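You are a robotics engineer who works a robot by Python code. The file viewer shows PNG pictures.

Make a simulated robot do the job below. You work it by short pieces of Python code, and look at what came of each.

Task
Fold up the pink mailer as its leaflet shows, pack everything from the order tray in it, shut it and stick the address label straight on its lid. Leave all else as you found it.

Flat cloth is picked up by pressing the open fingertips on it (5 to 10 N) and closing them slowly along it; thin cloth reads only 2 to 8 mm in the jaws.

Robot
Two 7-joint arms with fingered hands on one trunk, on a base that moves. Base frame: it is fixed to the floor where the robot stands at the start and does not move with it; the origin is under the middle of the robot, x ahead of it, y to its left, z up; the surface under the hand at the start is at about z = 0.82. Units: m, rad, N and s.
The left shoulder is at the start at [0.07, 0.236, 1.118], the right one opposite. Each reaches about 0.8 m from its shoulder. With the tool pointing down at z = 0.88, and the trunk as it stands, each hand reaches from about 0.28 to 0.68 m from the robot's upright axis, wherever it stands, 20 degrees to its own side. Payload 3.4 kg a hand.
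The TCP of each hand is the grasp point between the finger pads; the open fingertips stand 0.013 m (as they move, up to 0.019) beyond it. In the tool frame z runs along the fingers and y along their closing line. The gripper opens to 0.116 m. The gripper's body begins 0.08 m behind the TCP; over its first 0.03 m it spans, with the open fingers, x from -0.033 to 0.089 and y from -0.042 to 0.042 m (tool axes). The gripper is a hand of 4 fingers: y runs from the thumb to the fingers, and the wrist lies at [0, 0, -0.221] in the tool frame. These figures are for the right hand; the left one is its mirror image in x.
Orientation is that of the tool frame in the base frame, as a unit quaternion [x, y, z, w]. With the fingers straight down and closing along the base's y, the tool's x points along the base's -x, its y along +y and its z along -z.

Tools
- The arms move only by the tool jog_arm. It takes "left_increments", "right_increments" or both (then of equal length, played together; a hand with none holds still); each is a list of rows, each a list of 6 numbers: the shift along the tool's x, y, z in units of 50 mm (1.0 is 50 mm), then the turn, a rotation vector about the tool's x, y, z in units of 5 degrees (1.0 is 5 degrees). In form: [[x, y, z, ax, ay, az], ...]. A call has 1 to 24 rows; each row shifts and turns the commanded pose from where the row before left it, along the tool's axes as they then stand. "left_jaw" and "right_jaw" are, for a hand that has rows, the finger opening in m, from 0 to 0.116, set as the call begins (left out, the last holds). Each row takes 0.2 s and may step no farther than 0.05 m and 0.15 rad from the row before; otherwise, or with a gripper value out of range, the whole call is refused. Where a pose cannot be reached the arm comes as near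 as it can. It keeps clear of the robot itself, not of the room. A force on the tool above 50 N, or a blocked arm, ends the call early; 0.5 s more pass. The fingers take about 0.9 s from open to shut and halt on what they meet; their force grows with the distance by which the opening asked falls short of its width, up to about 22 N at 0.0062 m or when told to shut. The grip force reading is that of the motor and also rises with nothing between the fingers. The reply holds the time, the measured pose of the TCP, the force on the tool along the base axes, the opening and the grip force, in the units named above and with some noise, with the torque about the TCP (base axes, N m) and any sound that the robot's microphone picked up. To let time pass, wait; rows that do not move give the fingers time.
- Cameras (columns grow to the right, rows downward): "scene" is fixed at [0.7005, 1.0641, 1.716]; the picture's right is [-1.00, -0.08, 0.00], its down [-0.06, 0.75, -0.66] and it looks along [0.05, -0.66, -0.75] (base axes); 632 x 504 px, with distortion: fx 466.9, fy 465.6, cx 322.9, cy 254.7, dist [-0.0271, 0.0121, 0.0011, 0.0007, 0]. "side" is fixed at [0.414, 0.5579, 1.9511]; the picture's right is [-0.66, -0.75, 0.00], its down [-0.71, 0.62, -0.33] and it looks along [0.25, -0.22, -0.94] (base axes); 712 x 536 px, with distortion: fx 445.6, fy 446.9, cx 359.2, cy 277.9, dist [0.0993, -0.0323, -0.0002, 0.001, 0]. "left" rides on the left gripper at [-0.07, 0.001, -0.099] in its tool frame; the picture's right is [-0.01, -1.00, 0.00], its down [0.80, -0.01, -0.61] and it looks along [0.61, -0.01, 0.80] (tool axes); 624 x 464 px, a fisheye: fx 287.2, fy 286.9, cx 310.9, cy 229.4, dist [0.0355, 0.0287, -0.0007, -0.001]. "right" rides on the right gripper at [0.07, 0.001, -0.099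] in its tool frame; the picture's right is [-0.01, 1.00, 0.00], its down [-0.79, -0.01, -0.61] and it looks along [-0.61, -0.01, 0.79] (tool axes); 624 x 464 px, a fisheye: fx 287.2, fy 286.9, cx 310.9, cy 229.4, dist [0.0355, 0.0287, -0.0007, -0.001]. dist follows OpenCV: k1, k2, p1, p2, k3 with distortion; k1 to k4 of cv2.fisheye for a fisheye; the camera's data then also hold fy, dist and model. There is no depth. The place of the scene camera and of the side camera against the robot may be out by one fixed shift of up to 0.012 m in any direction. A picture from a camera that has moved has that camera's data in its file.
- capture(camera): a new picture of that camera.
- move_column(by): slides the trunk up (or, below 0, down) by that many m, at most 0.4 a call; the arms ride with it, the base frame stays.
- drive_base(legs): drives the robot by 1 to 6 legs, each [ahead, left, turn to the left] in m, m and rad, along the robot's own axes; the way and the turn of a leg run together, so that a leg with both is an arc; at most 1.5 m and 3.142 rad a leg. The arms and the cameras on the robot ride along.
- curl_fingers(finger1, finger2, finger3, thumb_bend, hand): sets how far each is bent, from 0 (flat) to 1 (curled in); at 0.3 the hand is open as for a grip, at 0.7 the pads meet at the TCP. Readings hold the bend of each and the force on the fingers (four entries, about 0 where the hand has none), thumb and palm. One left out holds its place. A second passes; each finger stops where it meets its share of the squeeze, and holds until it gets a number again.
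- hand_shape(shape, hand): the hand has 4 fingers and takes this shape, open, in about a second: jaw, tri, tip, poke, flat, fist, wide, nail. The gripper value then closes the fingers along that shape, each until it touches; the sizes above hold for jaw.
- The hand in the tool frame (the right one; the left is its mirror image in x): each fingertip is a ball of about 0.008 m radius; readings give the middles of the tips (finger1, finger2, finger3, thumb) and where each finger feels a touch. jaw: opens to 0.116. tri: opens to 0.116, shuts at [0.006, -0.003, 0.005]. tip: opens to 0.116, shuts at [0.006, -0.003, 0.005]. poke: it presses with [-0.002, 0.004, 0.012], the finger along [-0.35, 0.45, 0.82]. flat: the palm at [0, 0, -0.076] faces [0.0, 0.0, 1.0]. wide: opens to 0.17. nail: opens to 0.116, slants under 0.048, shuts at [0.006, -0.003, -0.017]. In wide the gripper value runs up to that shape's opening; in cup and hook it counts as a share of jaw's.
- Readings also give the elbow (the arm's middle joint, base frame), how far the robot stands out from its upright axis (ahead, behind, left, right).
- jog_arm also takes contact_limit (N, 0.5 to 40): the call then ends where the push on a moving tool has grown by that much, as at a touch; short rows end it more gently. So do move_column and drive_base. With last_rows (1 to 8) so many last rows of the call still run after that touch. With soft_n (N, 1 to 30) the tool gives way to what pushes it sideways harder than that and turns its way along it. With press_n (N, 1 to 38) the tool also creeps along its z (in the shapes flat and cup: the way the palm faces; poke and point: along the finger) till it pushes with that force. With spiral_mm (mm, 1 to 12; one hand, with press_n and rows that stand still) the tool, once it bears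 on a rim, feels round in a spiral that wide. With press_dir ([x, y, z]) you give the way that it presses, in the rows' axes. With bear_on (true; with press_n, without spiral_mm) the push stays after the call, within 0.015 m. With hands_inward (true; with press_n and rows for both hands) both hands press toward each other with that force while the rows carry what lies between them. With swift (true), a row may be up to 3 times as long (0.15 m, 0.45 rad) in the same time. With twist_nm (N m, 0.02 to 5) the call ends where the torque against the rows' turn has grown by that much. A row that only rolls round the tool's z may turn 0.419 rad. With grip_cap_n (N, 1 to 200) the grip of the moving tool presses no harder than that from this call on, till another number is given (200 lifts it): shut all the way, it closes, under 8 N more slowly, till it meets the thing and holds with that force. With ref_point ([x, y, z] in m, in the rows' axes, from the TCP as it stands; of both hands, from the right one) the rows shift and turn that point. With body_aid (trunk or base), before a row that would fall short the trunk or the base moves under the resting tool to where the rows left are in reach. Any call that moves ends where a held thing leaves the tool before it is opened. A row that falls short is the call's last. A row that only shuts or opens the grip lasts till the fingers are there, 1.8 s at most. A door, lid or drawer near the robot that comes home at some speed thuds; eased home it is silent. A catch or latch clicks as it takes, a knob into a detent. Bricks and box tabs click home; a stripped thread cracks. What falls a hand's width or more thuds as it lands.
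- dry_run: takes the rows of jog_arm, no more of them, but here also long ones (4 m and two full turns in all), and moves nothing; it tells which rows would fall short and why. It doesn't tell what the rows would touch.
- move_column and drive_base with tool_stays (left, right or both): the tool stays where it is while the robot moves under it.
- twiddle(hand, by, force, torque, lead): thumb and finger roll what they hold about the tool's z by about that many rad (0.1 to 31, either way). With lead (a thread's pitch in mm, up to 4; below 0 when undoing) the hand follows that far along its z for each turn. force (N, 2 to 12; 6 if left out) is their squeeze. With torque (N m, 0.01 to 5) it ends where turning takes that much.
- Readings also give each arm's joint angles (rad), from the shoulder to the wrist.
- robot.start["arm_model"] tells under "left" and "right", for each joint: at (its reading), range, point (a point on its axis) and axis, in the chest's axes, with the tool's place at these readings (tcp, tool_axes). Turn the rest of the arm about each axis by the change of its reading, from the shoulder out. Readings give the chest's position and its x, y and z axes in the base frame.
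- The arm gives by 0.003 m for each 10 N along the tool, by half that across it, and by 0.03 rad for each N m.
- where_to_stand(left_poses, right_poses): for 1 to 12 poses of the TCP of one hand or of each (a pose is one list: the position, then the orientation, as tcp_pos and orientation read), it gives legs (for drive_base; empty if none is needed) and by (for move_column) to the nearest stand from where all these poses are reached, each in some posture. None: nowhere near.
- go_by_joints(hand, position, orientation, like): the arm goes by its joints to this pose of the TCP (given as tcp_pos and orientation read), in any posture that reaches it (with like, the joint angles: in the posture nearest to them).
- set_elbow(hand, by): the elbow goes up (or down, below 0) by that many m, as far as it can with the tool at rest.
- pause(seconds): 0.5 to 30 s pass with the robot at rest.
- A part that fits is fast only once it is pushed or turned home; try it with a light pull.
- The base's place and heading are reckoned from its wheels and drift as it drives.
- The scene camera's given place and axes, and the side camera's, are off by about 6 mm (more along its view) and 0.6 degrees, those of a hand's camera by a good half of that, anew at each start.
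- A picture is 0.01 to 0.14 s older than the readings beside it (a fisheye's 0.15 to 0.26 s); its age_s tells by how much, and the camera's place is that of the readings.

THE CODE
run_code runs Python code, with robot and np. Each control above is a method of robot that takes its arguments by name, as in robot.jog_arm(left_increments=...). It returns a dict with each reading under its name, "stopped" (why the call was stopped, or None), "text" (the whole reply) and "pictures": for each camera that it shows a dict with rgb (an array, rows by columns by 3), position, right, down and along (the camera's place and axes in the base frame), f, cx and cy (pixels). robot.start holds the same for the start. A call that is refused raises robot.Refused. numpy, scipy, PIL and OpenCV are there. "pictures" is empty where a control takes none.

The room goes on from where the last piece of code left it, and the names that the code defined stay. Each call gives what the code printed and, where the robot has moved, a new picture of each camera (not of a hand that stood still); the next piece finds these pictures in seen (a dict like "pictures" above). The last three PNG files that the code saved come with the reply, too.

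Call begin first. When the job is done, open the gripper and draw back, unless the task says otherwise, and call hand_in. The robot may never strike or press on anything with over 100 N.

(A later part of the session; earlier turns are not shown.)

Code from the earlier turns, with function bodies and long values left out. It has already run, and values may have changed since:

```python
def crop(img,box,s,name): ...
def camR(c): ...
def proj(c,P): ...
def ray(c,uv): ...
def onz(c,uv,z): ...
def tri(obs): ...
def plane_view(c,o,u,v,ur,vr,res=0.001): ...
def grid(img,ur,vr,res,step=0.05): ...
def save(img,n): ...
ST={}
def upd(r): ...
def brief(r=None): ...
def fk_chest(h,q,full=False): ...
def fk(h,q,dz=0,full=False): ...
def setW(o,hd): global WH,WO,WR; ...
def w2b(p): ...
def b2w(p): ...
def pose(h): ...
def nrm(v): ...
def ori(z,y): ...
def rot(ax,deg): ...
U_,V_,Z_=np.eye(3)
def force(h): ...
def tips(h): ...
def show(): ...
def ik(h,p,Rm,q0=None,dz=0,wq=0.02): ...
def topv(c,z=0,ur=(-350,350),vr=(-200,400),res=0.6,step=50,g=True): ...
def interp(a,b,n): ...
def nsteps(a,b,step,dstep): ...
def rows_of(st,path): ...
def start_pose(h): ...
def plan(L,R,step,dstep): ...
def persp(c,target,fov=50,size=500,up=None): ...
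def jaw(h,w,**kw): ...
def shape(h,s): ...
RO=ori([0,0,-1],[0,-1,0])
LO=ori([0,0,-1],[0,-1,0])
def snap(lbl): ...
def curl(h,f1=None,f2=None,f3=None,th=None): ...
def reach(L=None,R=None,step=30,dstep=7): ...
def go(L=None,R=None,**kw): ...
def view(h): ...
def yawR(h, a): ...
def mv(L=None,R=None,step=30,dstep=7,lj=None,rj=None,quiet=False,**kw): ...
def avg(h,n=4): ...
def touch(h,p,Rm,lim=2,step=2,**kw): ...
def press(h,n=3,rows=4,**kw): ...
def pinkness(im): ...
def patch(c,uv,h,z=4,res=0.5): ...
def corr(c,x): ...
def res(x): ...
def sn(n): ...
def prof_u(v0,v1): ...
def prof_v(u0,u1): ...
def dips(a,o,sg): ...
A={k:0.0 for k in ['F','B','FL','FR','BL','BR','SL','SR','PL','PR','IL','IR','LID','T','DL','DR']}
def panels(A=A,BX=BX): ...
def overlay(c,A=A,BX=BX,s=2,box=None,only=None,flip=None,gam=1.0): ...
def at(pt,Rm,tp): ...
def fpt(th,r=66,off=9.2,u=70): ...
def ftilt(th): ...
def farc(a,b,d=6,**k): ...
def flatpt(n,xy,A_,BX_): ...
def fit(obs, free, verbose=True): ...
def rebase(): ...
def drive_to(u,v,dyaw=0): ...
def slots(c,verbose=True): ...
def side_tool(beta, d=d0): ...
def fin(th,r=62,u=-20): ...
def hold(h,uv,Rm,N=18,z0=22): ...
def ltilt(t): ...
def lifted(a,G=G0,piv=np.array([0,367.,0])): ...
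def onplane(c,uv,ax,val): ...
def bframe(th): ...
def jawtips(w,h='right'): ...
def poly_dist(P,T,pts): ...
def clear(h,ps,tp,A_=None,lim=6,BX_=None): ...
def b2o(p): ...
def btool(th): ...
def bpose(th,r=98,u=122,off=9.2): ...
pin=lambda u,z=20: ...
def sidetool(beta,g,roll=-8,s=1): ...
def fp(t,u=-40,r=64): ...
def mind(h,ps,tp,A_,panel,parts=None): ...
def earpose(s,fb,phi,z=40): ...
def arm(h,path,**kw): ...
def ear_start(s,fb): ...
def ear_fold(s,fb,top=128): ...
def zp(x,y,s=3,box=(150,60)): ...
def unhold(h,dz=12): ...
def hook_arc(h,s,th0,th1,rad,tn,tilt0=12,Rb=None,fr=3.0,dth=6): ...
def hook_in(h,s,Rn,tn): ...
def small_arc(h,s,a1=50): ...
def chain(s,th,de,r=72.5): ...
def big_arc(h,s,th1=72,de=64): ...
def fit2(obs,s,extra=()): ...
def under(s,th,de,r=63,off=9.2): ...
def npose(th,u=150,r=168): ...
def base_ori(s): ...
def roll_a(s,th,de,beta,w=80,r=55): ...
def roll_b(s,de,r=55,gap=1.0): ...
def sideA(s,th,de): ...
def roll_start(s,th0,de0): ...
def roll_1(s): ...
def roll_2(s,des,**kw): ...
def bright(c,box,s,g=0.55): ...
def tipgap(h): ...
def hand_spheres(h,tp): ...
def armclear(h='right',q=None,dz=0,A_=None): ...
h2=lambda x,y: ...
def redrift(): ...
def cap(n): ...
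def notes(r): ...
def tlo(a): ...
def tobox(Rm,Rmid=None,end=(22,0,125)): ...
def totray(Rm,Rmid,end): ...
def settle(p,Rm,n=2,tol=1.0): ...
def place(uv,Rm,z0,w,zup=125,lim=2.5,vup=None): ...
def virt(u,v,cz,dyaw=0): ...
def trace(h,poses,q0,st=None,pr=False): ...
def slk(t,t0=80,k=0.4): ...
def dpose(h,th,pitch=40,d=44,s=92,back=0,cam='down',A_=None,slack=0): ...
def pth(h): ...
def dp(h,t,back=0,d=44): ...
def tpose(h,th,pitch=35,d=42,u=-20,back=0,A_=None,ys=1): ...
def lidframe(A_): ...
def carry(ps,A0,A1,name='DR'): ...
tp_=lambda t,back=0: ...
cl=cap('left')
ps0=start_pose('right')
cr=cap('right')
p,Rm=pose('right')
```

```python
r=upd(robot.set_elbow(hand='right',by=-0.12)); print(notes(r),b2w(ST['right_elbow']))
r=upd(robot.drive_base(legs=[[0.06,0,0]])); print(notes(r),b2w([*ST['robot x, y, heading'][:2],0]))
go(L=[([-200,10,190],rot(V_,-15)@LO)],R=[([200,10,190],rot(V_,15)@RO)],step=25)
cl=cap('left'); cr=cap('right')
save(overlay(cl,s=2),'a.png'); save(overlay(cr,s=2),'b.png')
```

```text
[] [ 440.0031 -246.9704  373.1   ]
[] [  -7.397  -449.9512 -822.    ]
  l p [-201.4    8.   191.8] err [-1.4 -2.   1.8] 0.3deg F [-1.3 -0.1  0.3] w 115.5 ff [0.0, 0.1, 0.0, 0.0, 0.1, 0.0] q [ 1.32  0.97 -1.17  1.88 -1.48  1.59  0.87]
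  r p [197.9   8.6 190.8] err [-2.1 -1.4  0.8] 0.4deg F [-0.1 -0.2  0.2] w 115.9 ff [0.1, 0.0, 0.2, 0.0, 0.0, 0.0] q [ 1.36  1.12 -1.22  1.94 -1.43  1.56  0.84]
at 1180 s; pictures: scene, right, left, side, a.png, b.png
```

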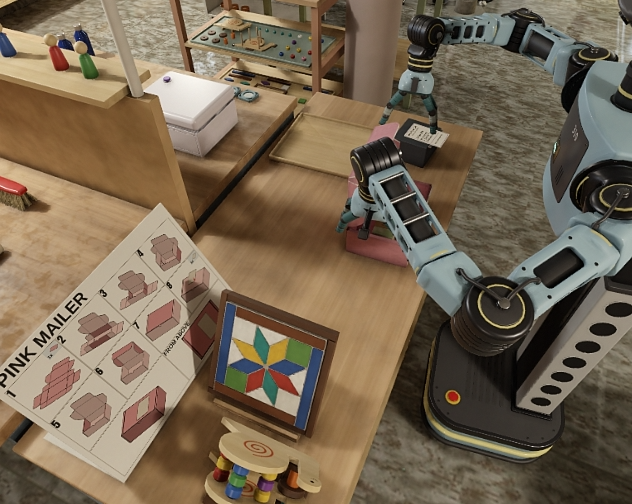

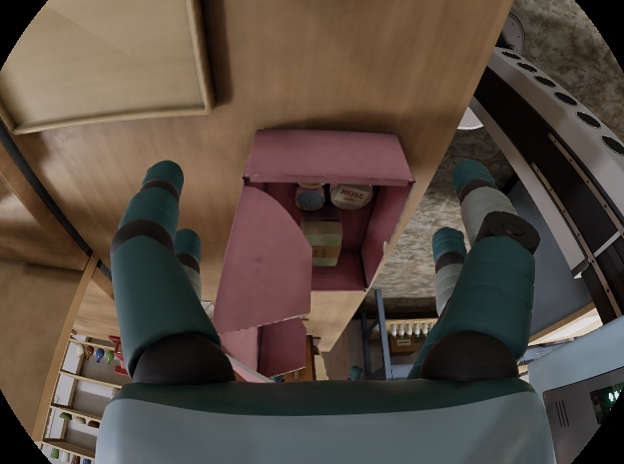

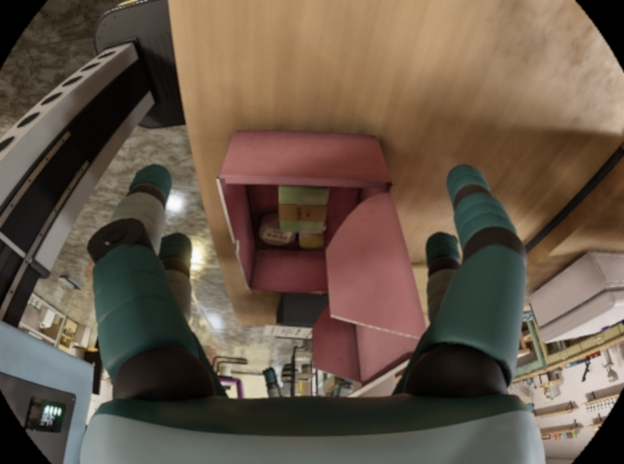

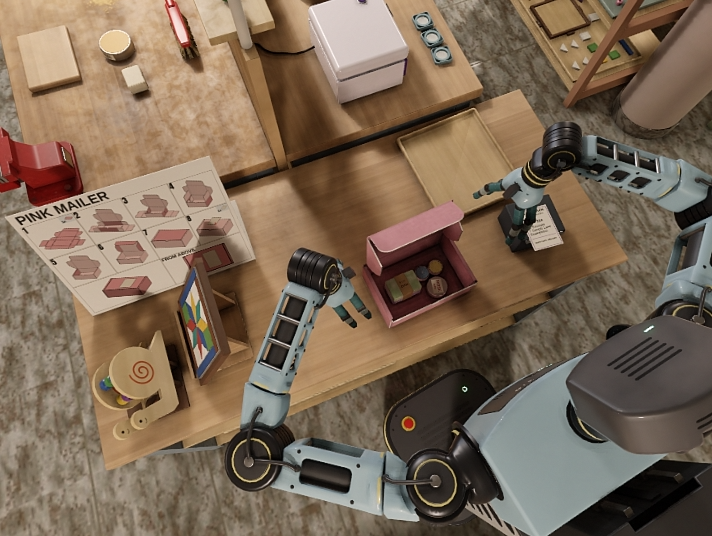

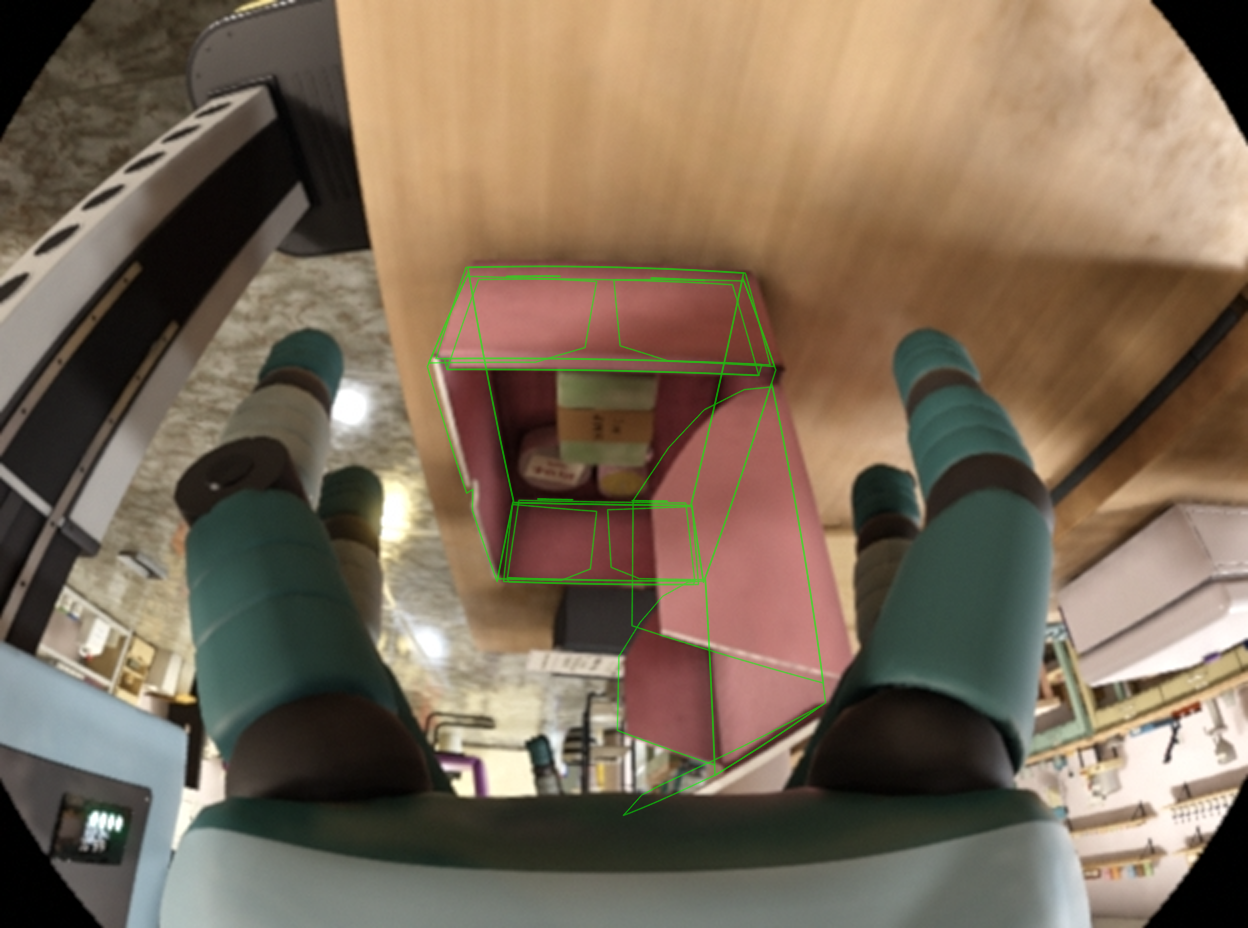

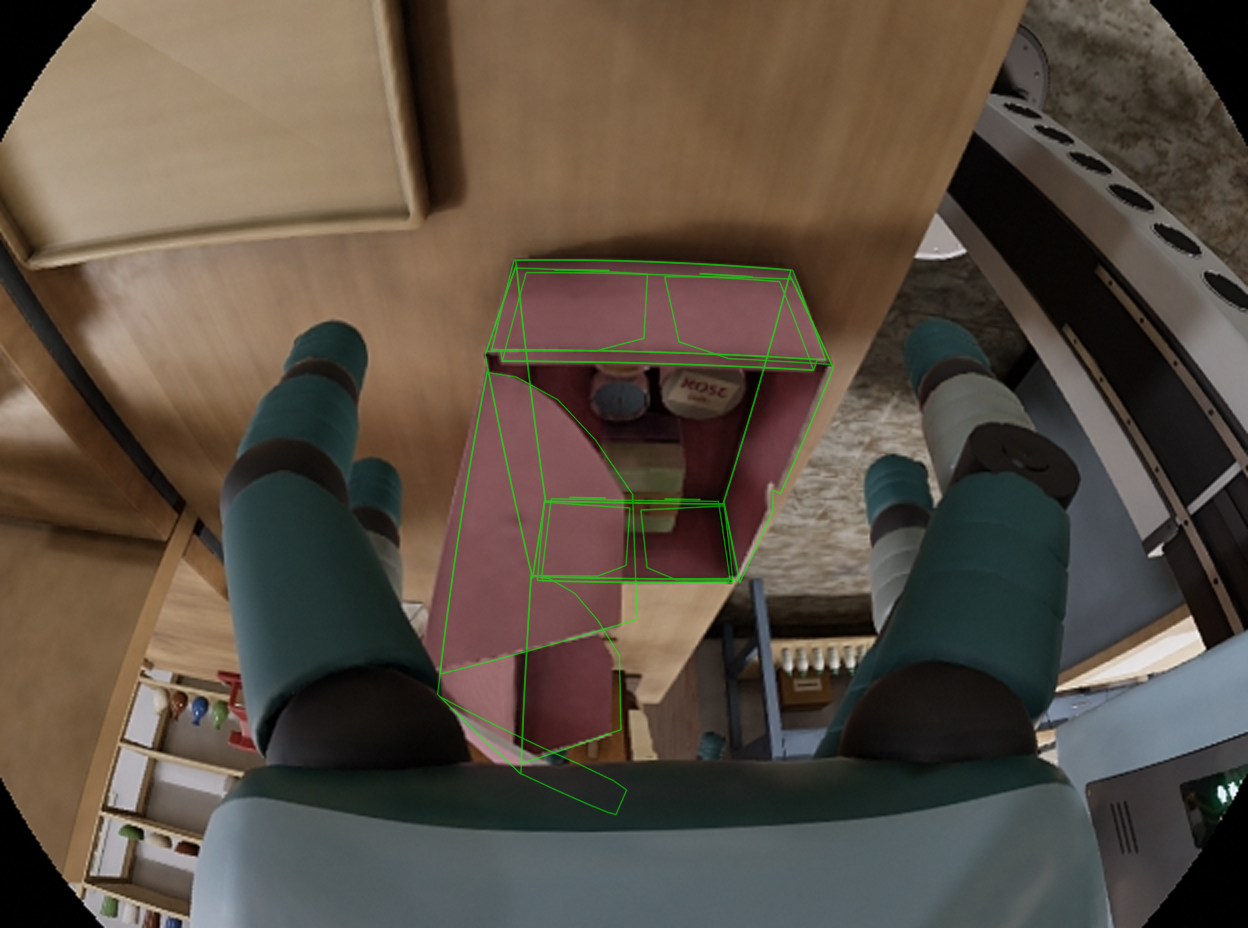

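```python
obs=[(cl,'SL',(-118,-77),h2(471,262)),(cl,'SL',(-118,77),h2(753,271)),(cl,'F',(-114.7,-152.5),h2(436,360)),(cl,'B',(-114.7,150.4),h2(781,368)),(cl,'DL',(-172,270),h2(661,631)),(cl,'F',(114.7,-152.5),h2(501,581)),(cl,'DR',(172,270),h2(627,732)),
(cr,'SR',(118,77),h2(513,258)),(cr,'SR',(118,-77),h2(793,269)),(cr,'F',(114.7,-152.5),h2(828,363)),(cr,'B',(114.7,150.4),h2(486,355)),(cr,'DR',(172,270),h2(621,622)),(cr,'DL',(-172,270),h2(613,733)),(cr,'F',(-114.7,-152.5),h2(738,580))]
fit(obs,['u','v','yaw','F','B','LID','DL','DR'])
save(np.hstack([overlay(cl,s=3,box=(200,120,440,400)),overlay(cr,s=3,box=(200,120,440,400))]),'a.png')
```

```text
{'u': -1.8, 'v': -1.1, 'yaw': -2.2, 'F': 86.7, 'B': 86.8, 'LID': 1.7, 'DL': 90.6, 'DR': 91.2} res [1.4 1.3 2.  1.2 2.3 1.2 1.8 0.6 1.4 3.4 1.  0.6 2.7 2.2]
at 1180 s; pictures: a.png
```

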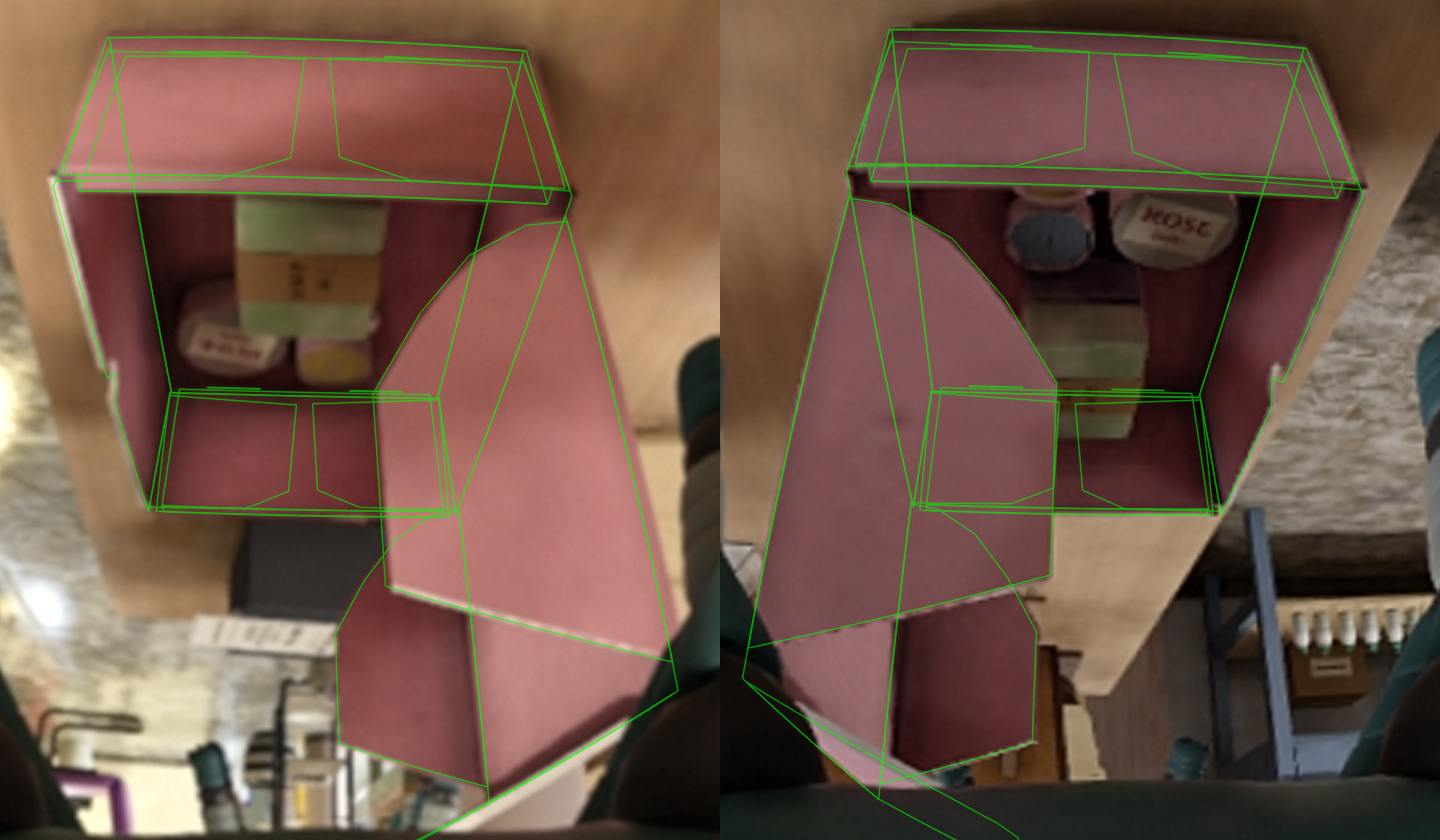

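```python
rebase(); A['DL']=93; A['DR']=93.5
RA=yawR('left',-90)
def lidang(al): return 180-al-A['B']
def apose(al,s0=122,off=0,u=0):
    Rf,tf=panels({**A,'LID':lidang(al)})['T_LID']
    s=s0-8*np.radians(92-al)
    return at(Rf@np.array([u,150.4+s,-9.1-off])+tf,RA,[19,0,5])
print(RA[:,0],apose(91.5)[0],apose(60)[0],apose(23)[0],apose(0)[0])
p0=apose(91.5,off=14)[0]
go(L=[([-190,40,290],yawR('left',-40)),([-60,125,295],RA),(p0+[0,0,90],RA)],R=[([190,-60,215],yawR('right',40)),([105,-110,215],rot(U_,25)@yawR('right',80))],lj=0,step=30,dstep=8)
cr=cap('right'); save(overlay(cr,s=2),'b.png')
go(L=[(p0,RA)],step=12,contact_limit=3)
print(clear('l',pose('left'),jawtips(0,'left'),lim=20))
```

```text
[ 0. -1.  0.] [ -0.     111.4973 202.0311] [ -0.      48.3235 186.7165] [ -0.      -0.6689 132.6623] [-0.     -9.9457 89.4809]
DRY: right hand would fall short: row 13, 14, 15 (row 13: joint 4 at its end (1 is at the shoulder); short by 0.012 m and 0.105 rad; the last pose is in reach with the trunk moved by -0.1 m; with body_aid the robot looks for a place from which the rows are in reach)
left fingertips at the last pose, as now bent (base frame): [[0.748, 0.214, 1.107], [0.711, 0.224, 1.107], [0.676, 0.097, 1.107], [0.712, 0.087, 1.107]]
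right fingertips at the last pose, as now bent (base frame): [[0.45, 0.183, 1.02], [0.484, 0.18, 1.036], [0.469, 0.05, 1.046], [0.436, 0.052, 1.03]]
Traceback (most recent call last):
  File "code163", line 10, in <module>
    go(L=[([-190,40,290],yawR('left',-40)),([-60,125,295],RA),(p0+[0,0,90],RA)],R=[([190,-60,215],yawR('right',40)),([105,-110,215],rot(U_,25)@yawR('right',80))],lj=0,step=30,dstep=8)
    ~~^^^^^^^^^^^^^^^^^^^^^^^^^^^^^^^^^^^^^^^^^^^^^^^^^^^^^^^^^^^^^^^^^^^^^^^^^^^^^^^^^^^^^^^^^^^^^^^^^^^^^^^^^^^^^^^^^^^^^^^^^^^^^^^^^^^^^^^^^^^^^^^^^^^^^^^^^^^^^^^^^^^^^^^^^^^^^^^^^
  File "code13", line 10, in go
    if not reach(L,R): raise RuntimeError('not in reach')
                       ^^^^^^^^^^^^^^^^^^^^^^^^^^^^^^^^^^
RuntimeError: not in reach
at 1180 s; pictures: scene, side
```

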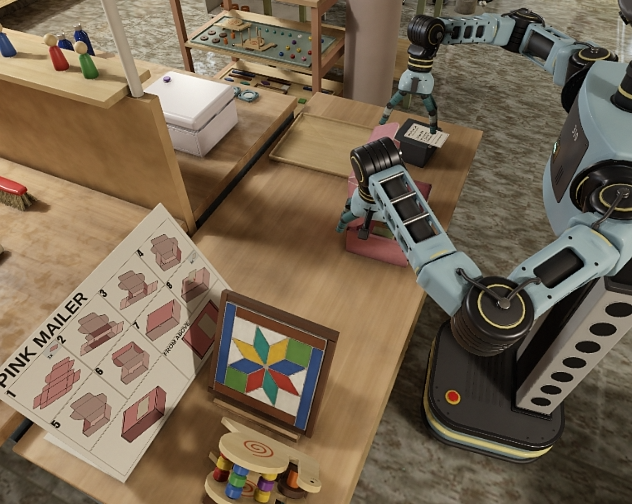

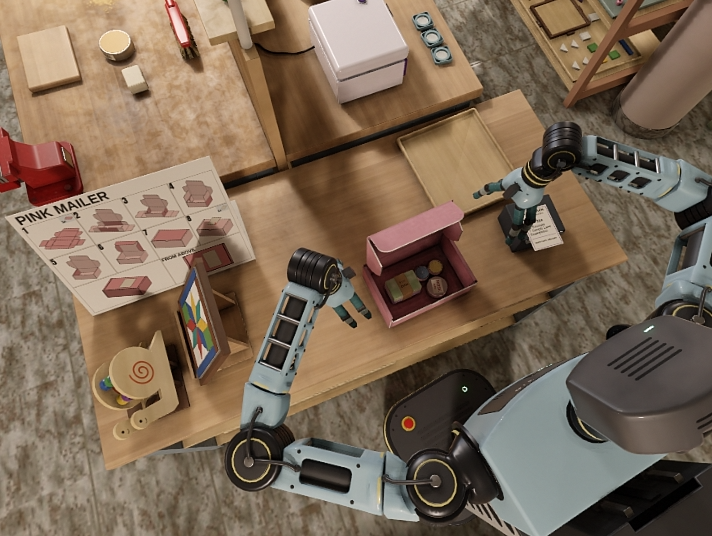

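```python
go(L=[([-190,40,290],yawR('left',-40)),([-60,125,295],RA),(p0+[0,0,90],RA)],R=[([190,-60,200],yawR('right',40)),([105,-75,150],rot(U_,8)@yawR('right',85))],lj=0,step=30,dstep=8)
cr=cap('right'); save(overlay(cr,s=2),'b.png')
go(L=[(p0,RA)],step=12,contact_limit=3)
print(clear('l',pose('left'),jawtips(0,'left'),lim=20))
```

```text
l p [  2.5 126.6 291.2] err [ 2.5  1.1 -0.5] 0.4deg F [0.3 0.4 0.2] w 0.0 ff [0.1, 0.0, 0.0, 0.0, 0.1, 0.0] q [ 1.83 -0.33 -1.49  0.28 -1.5   1.81 -1.02]
  r p [105.2 -73.7 151. ] err [0.2 1.3 1. ] 0.3deg F [-0.1  0.6 -0.8] w 115.9 ff [0.0, 0.0, 0.0, 0.0, 0.1, 0.0] q [ 1.25  0.79 -1.29  2.33 -1.84  1.76  3.02]
  l p [ -1.4 127.  200.2] err [-1.4  1.5 -1.5] 0.5deg F [ 1.2  0.5 -0.7] w 0.0 ff [0.1, 0.0, 0.0, 0.0, 0.1, 0.1] q [ 1.65 -0.11 -1.54  0.71 -1.54  1.64 -0.82]
{'f2tip-LID': 15, 'f2dist-LID': 13, 'f2prox-LID': 14, 'f3tip-LID': 15, 'f3dist-LID': 13, 'f3prox-LID': 13, 'f2dist-T': 13, 'f2prox-T': 14, 'f3dist-T': 13, 'f3prox-T': 13}
at 1190 s; pictures: scene, right, left, side, b.png
```

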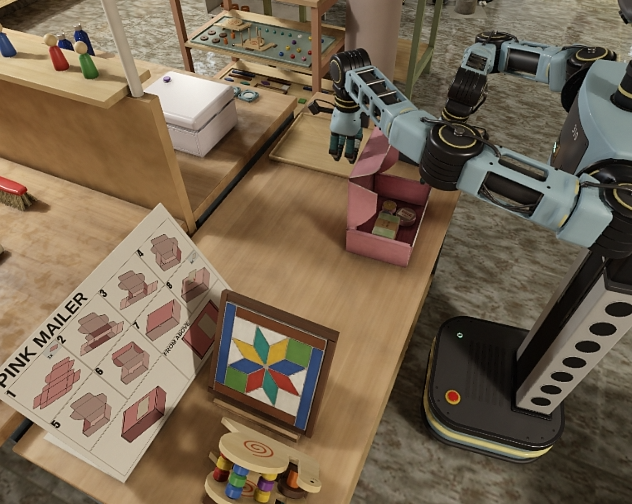

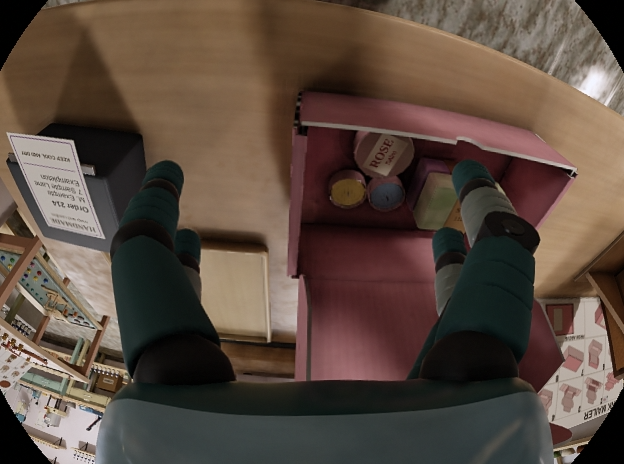

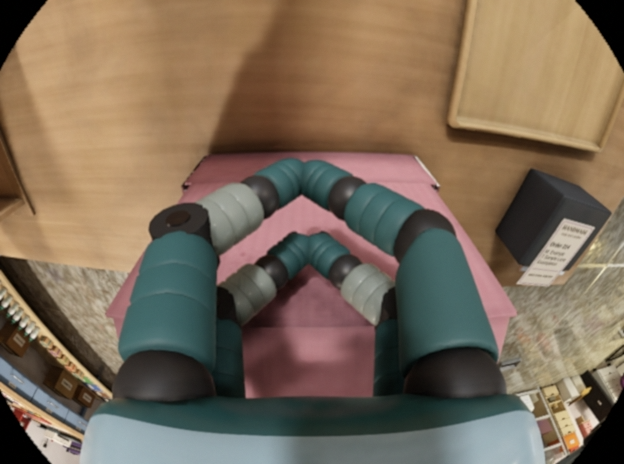

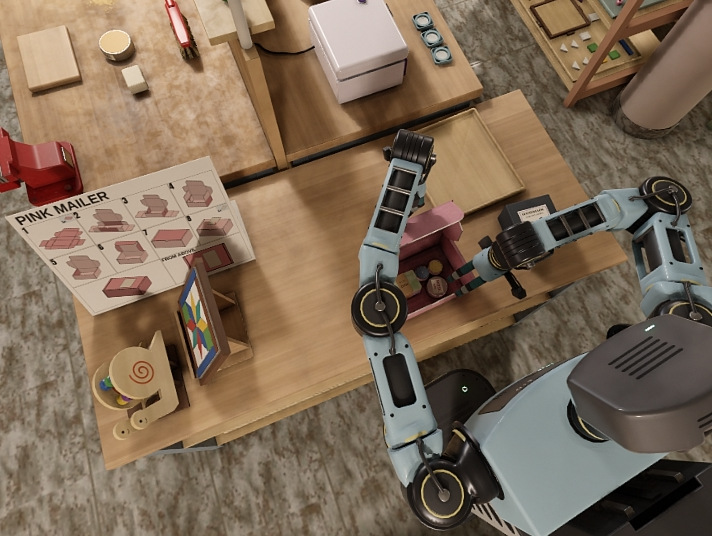

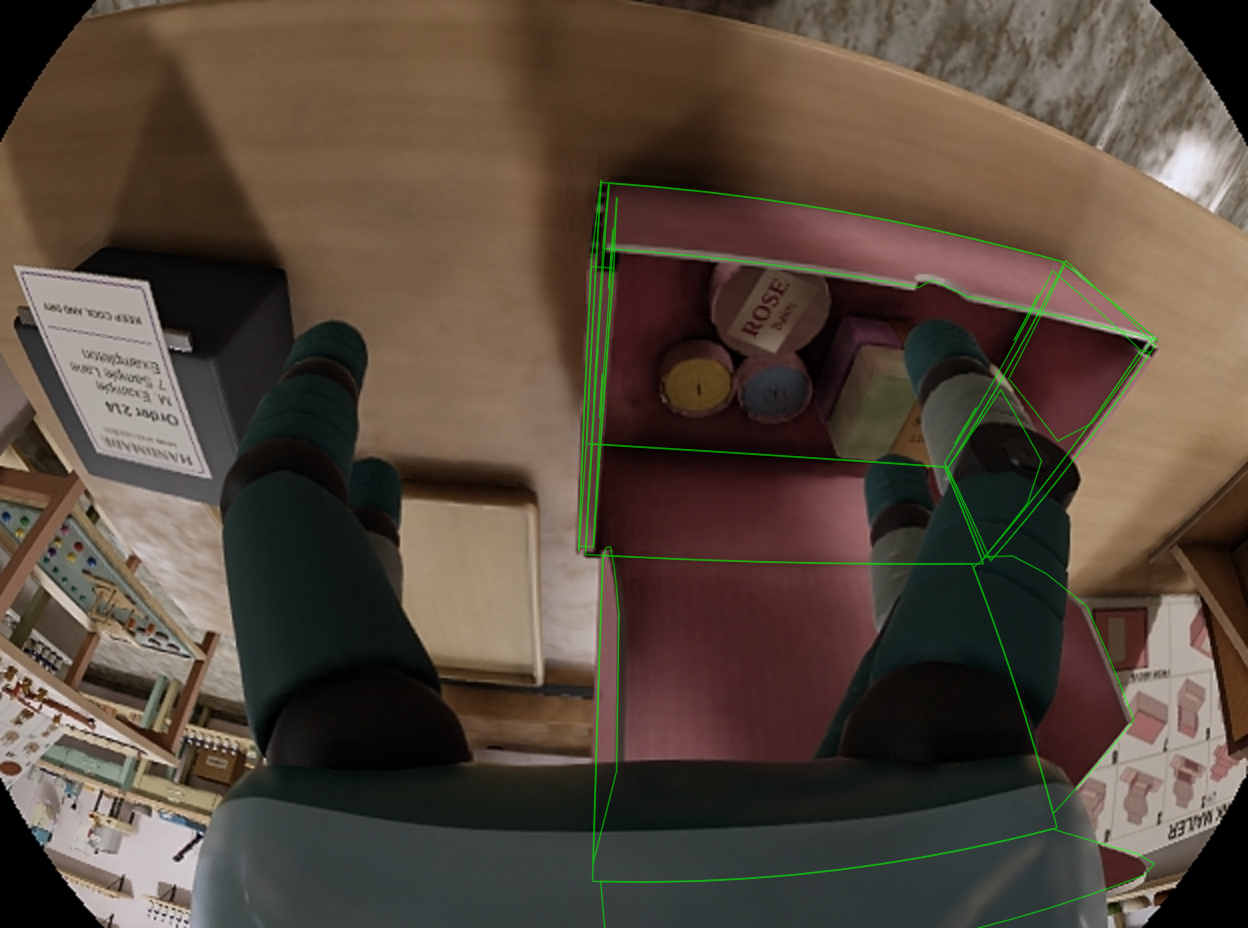

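```python
RB=rot(U_,25)@RO
def bpose2(al,th,d=52,off=0,u=0):
    Rf,tf=panels({**A,'LID':lidang(al),'T':th})['T_T']
    return at(Rf@np.array([u,299+d,-9.1-off])+tf,RB,[0,-38,5])
pb=bpose2(55,66,off=45)[0]; print(pb,bpose2(55,66)[0],bpose2(23,99)[0])
go(R=[([90,-100,200],rot(U_,12)@yawR('right',35)),(pb+[0,-15,0],RB)],rj=60,step=25)
for a0,a1 in [(91.5,80),(80,70),(70,62),(62,55)]:
    r=mv(L=[apose(a) for a in np.linspace(a0,a1,4)[(0 if a0>91 else 1):]],step=6,contact_limit=5)
    A['LID']=lidang(a1)
    if r['stopped']: break
cl=cap('left'); cr=cap('right')
save(overlay(cl,s=2),'a.png'); save(overlay(cr,s=2),'b.png')
```

```text
[   0.     -102.5369  229.7728] [  0.     -93.9505 185.5996] [   0.     -115.2193   75.0227]
  r p [   0.5 -117.1  230.6] err [0.5 0.4 0.8] 0.2deg F [0.8 0.  0.6] w 59.1 ff [0.0, 0.0, 0.0, 0.1, 0.0, 0.0] q [ 1.8   0.3  -1.49  2.31 -1.7   1.74  2.05]
  l p [ -1.5  86.  200.6] err [-1.5 -1.3  0.1] 0.4deg F [-0.   0.8  1.6] w 0.0 ff [0.0, 0.0, 0.1, 0.0, 0.1, 0.1] q [ 1.66  0.05 -1.54  1.07 -1.51  1.64 -0.61]
  l p [  1.5  68.9 196.9] err [1.5 1.8 1.7] 0.4deg F [-0.5  2.1  1.2] w 0.0 ff [0.0, 0.1, 0.1, 0.0, 0.1, 0.0] q [ 1.66  0.1  -1.54  1.2  -1.51  1.63 -0.54]
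  l p [ -1.3  51.5 188.5] err [-1.3 -0.5 -0.2] 0.5deg F [0.3 1.9 1.9] w 0.0 ff [0.1, 0.0, 0.0, 0.1, 0.0, 0.0] q [ 1.64  0.13 -1.55  1.3  -1.51  1.62 -0.48]
  l p [ -0.4  39.6 181.8] err [-0.4 -0.1  0.5] 0.3deg F [-1.4  2.4  2.7] w 0.0 ff [0.0, 0.1, 0.0, 0.1, 0.0, 0.1] q [ 1.63  0.16 -1.56  1.37 -1.52  1.6  -0.43]
at 1200 s; pictures: scene, right, left, side, a.png, b.png
```

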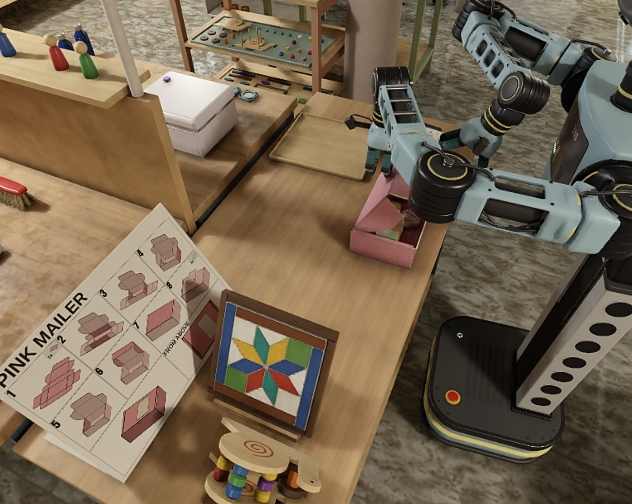

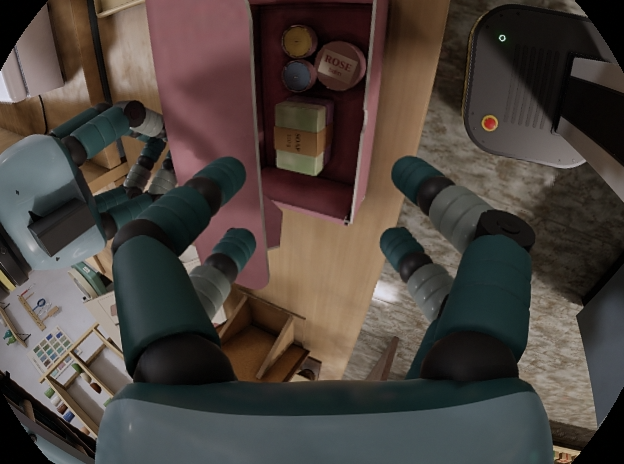

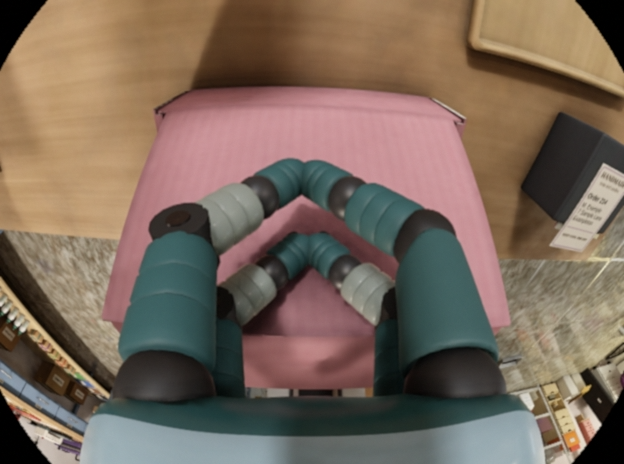

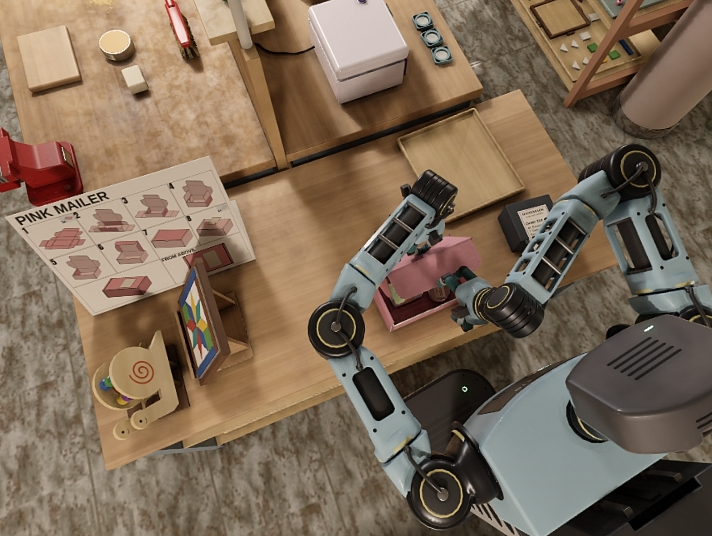

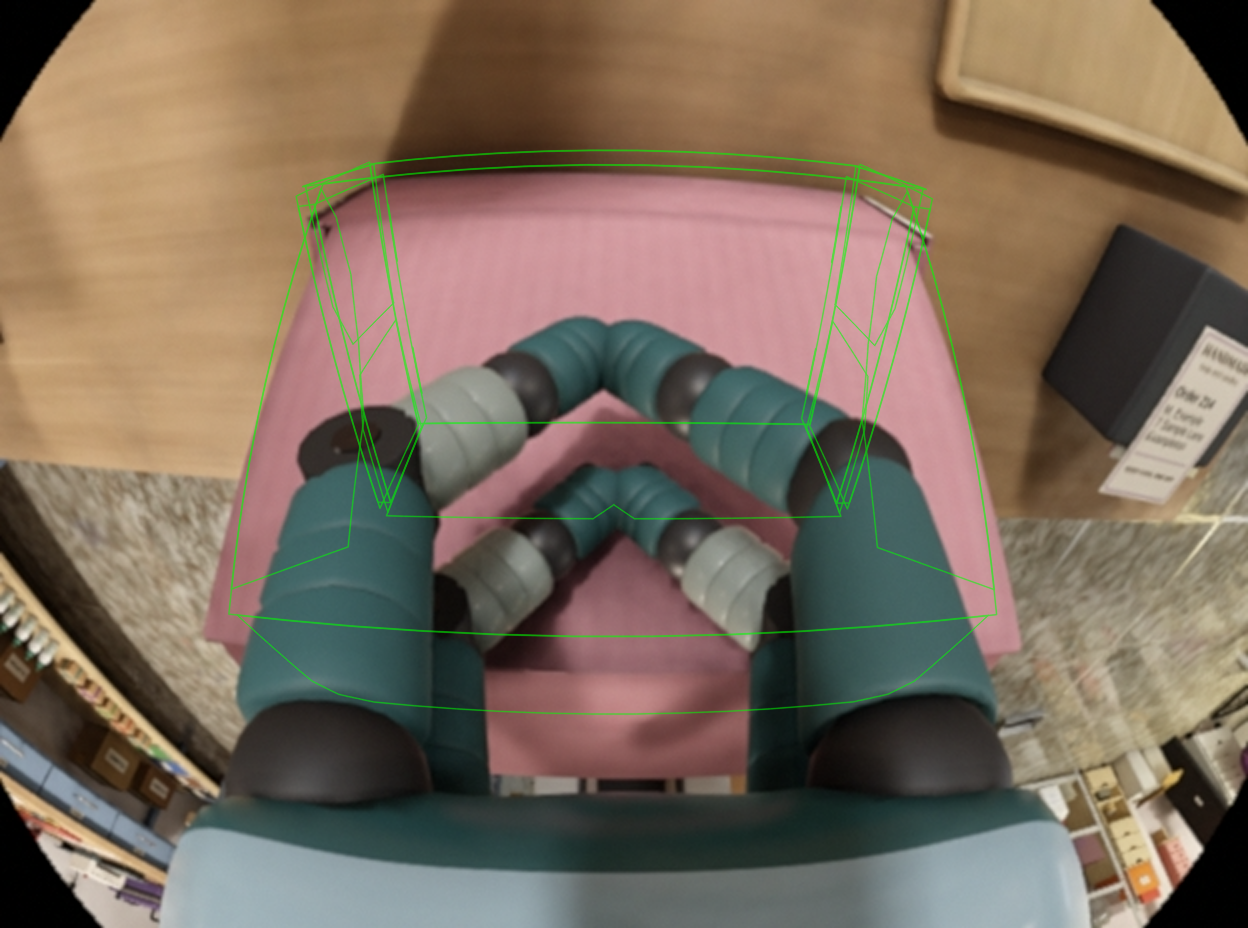

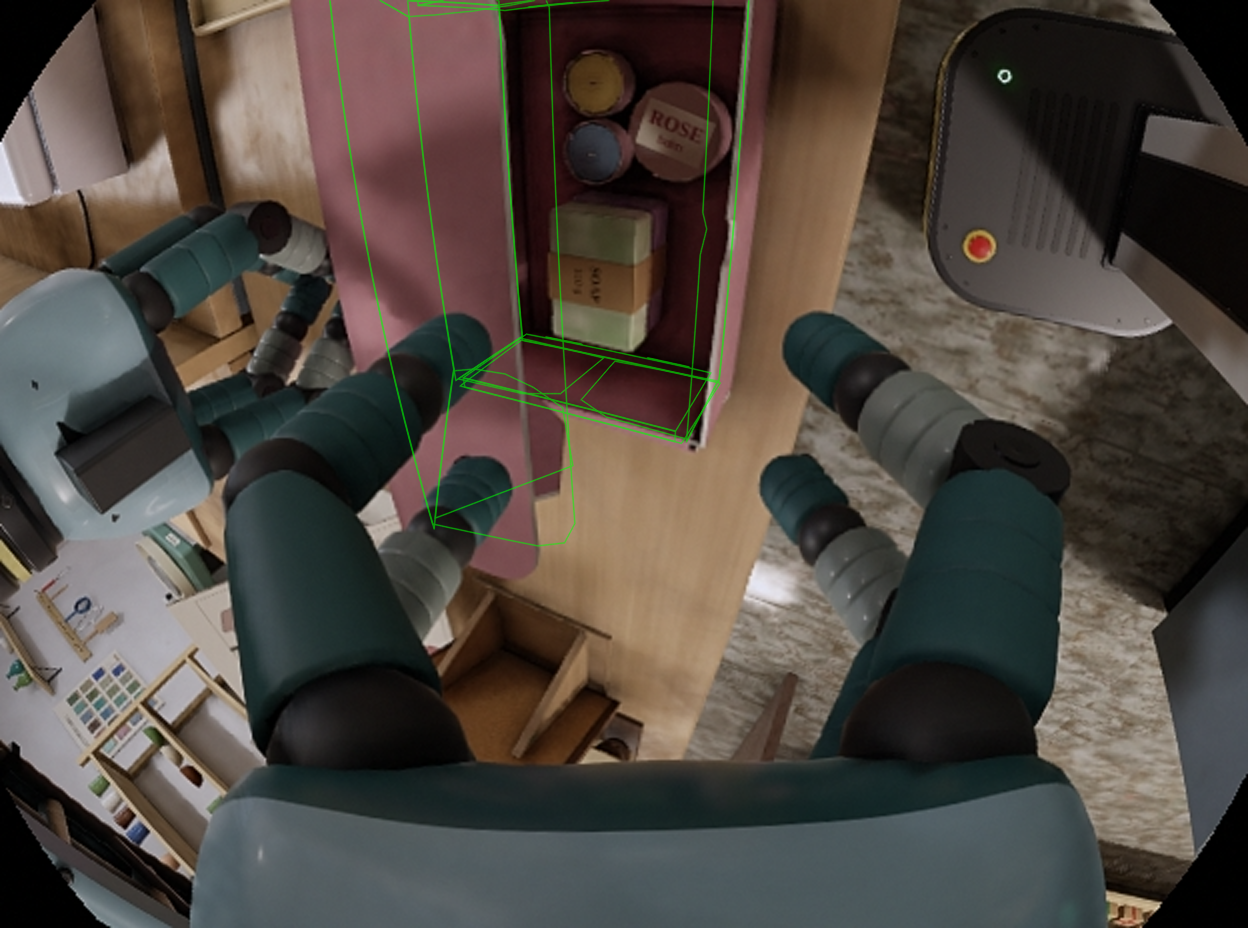

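```python
r=upd(robot.pause(seconds=1)); print(ST['left_mean force'],force('left'))
cs=cap('scene'); cd=cap('side')
save(np.hstack([persp(cs,[-90,0,90],13,700),persp(cd,[0,0,90],17,700)]),'a.png')
save(np.hstack([bright(cl,(140,80,230,170),7,0.8),bright(cl,(400,80,490,170),7,0.8)]),'b.png')
```

```text
[2.08, 0.21, 1.88] [-0.6477  0.8605  1.4   ]
at 1201 s; pictures: scene, side, a.png, b.png
```

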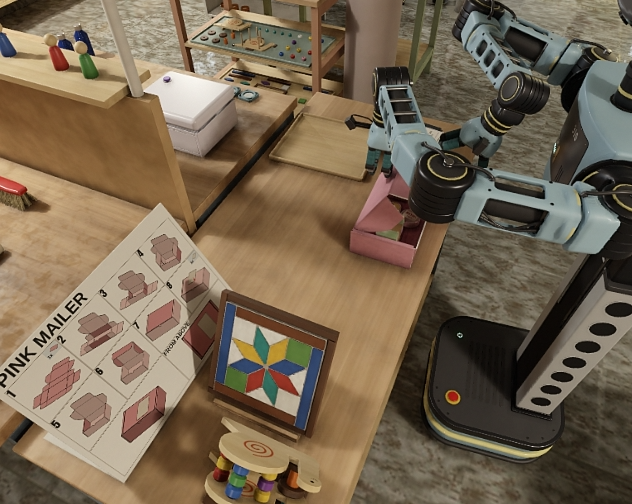

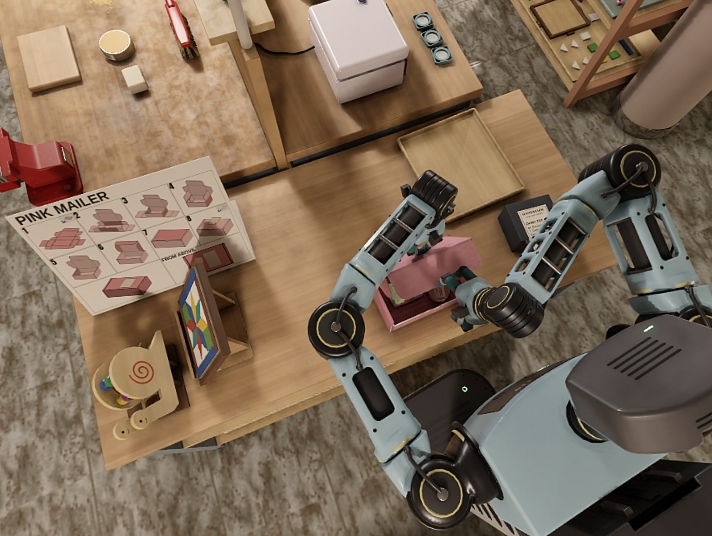

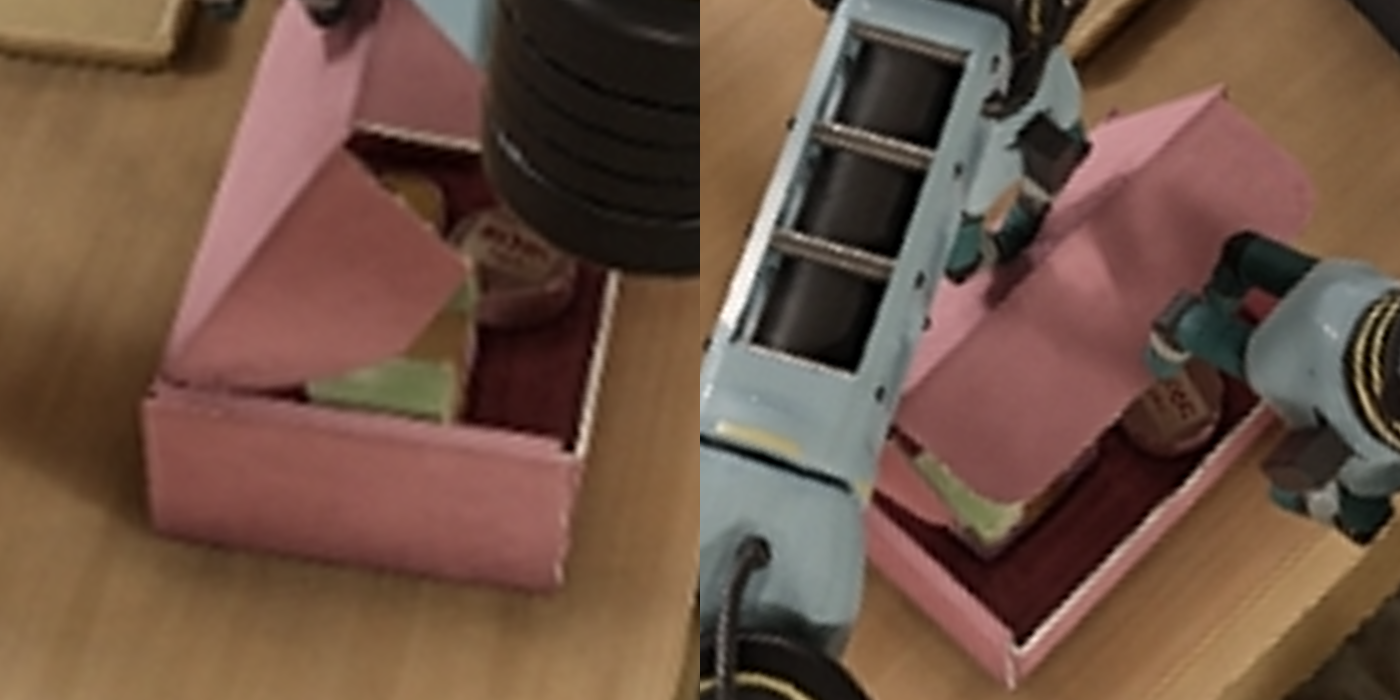

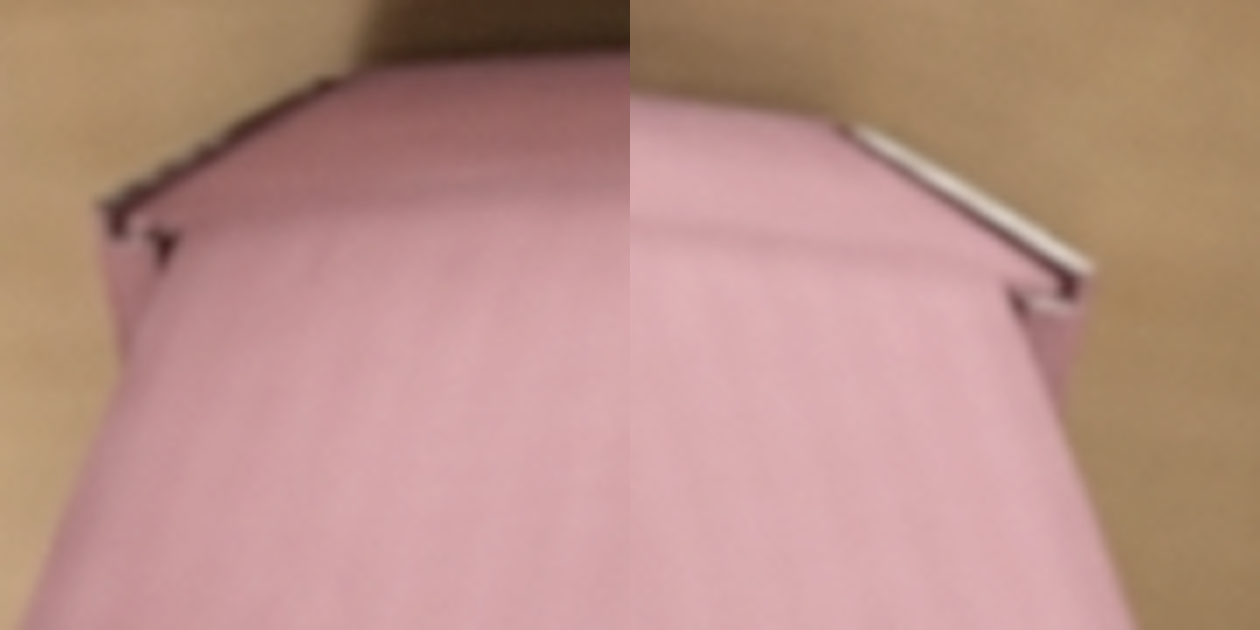

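```python
cl=cap('left'); cr=cap('right')
P_=lambda x,y: np.array([x,y],float)
obs=[(cl,'SL',(-192.5,77),P_(155,109.3)),(cl,'SR',(192.5,77),P_(465.3,118.2)),(cl,'B',(-114.7,150.4),P_(158.3,113.2)),(cl,'B',(114.7,150.4),P_(463.2,123.2)),(cl,'SR',(118,77),P_(432.5,97.8)),
(cl,'LID',(-106.5,298),h2(205,636)),(cl,'LID',(106.5,298),h2(1019,648)),(cl,'T',(0,367),h2(618,776)),
(cr,'F',(-114.7,-152.5),h2(703,446)),(cr,'F',(10,-152.5),h2(730,222)),(cr,'F',(-10,-152.5),h2(724,265)),(cr,'DL',(-172,270),h2(559,491)),(cr,'T',(-90,366),h2(537,565))]
fit(obs,['u','v','yaw','B','LID','T','F'])
al=180-A['B']-A['LID']; print('alpha',al)
Rf,tf=panels()['T_LID']; print('tips in lid frame',((tips('left')-tf)@Rf).round(1))
save(overlay(cl,s=2),'a.png'); save(overlay(cr,s=2),'b.png')
```

```text
{'u': 1.8, 'v': -12.6, 'yaw': -1.7, 'B': 92.4, 'LID': 23.0, 'T': 66.8, 'F': 86.7} res [0.8 1.2 1.1 2.3 1.7 1.4 1.2 2.4 0.5 2.6 2.6 1.3 0.7]
alpha 64.59146210319412
tips in lid frame [[-11.1 242.6 -41.4]
 [ -7.8 260.4  -7.5]
 [  1.5 259.1  -7.9]
 [ -2.2 244.9 -41.1]]
at 1201 s; pictures: a.png, b.png
```

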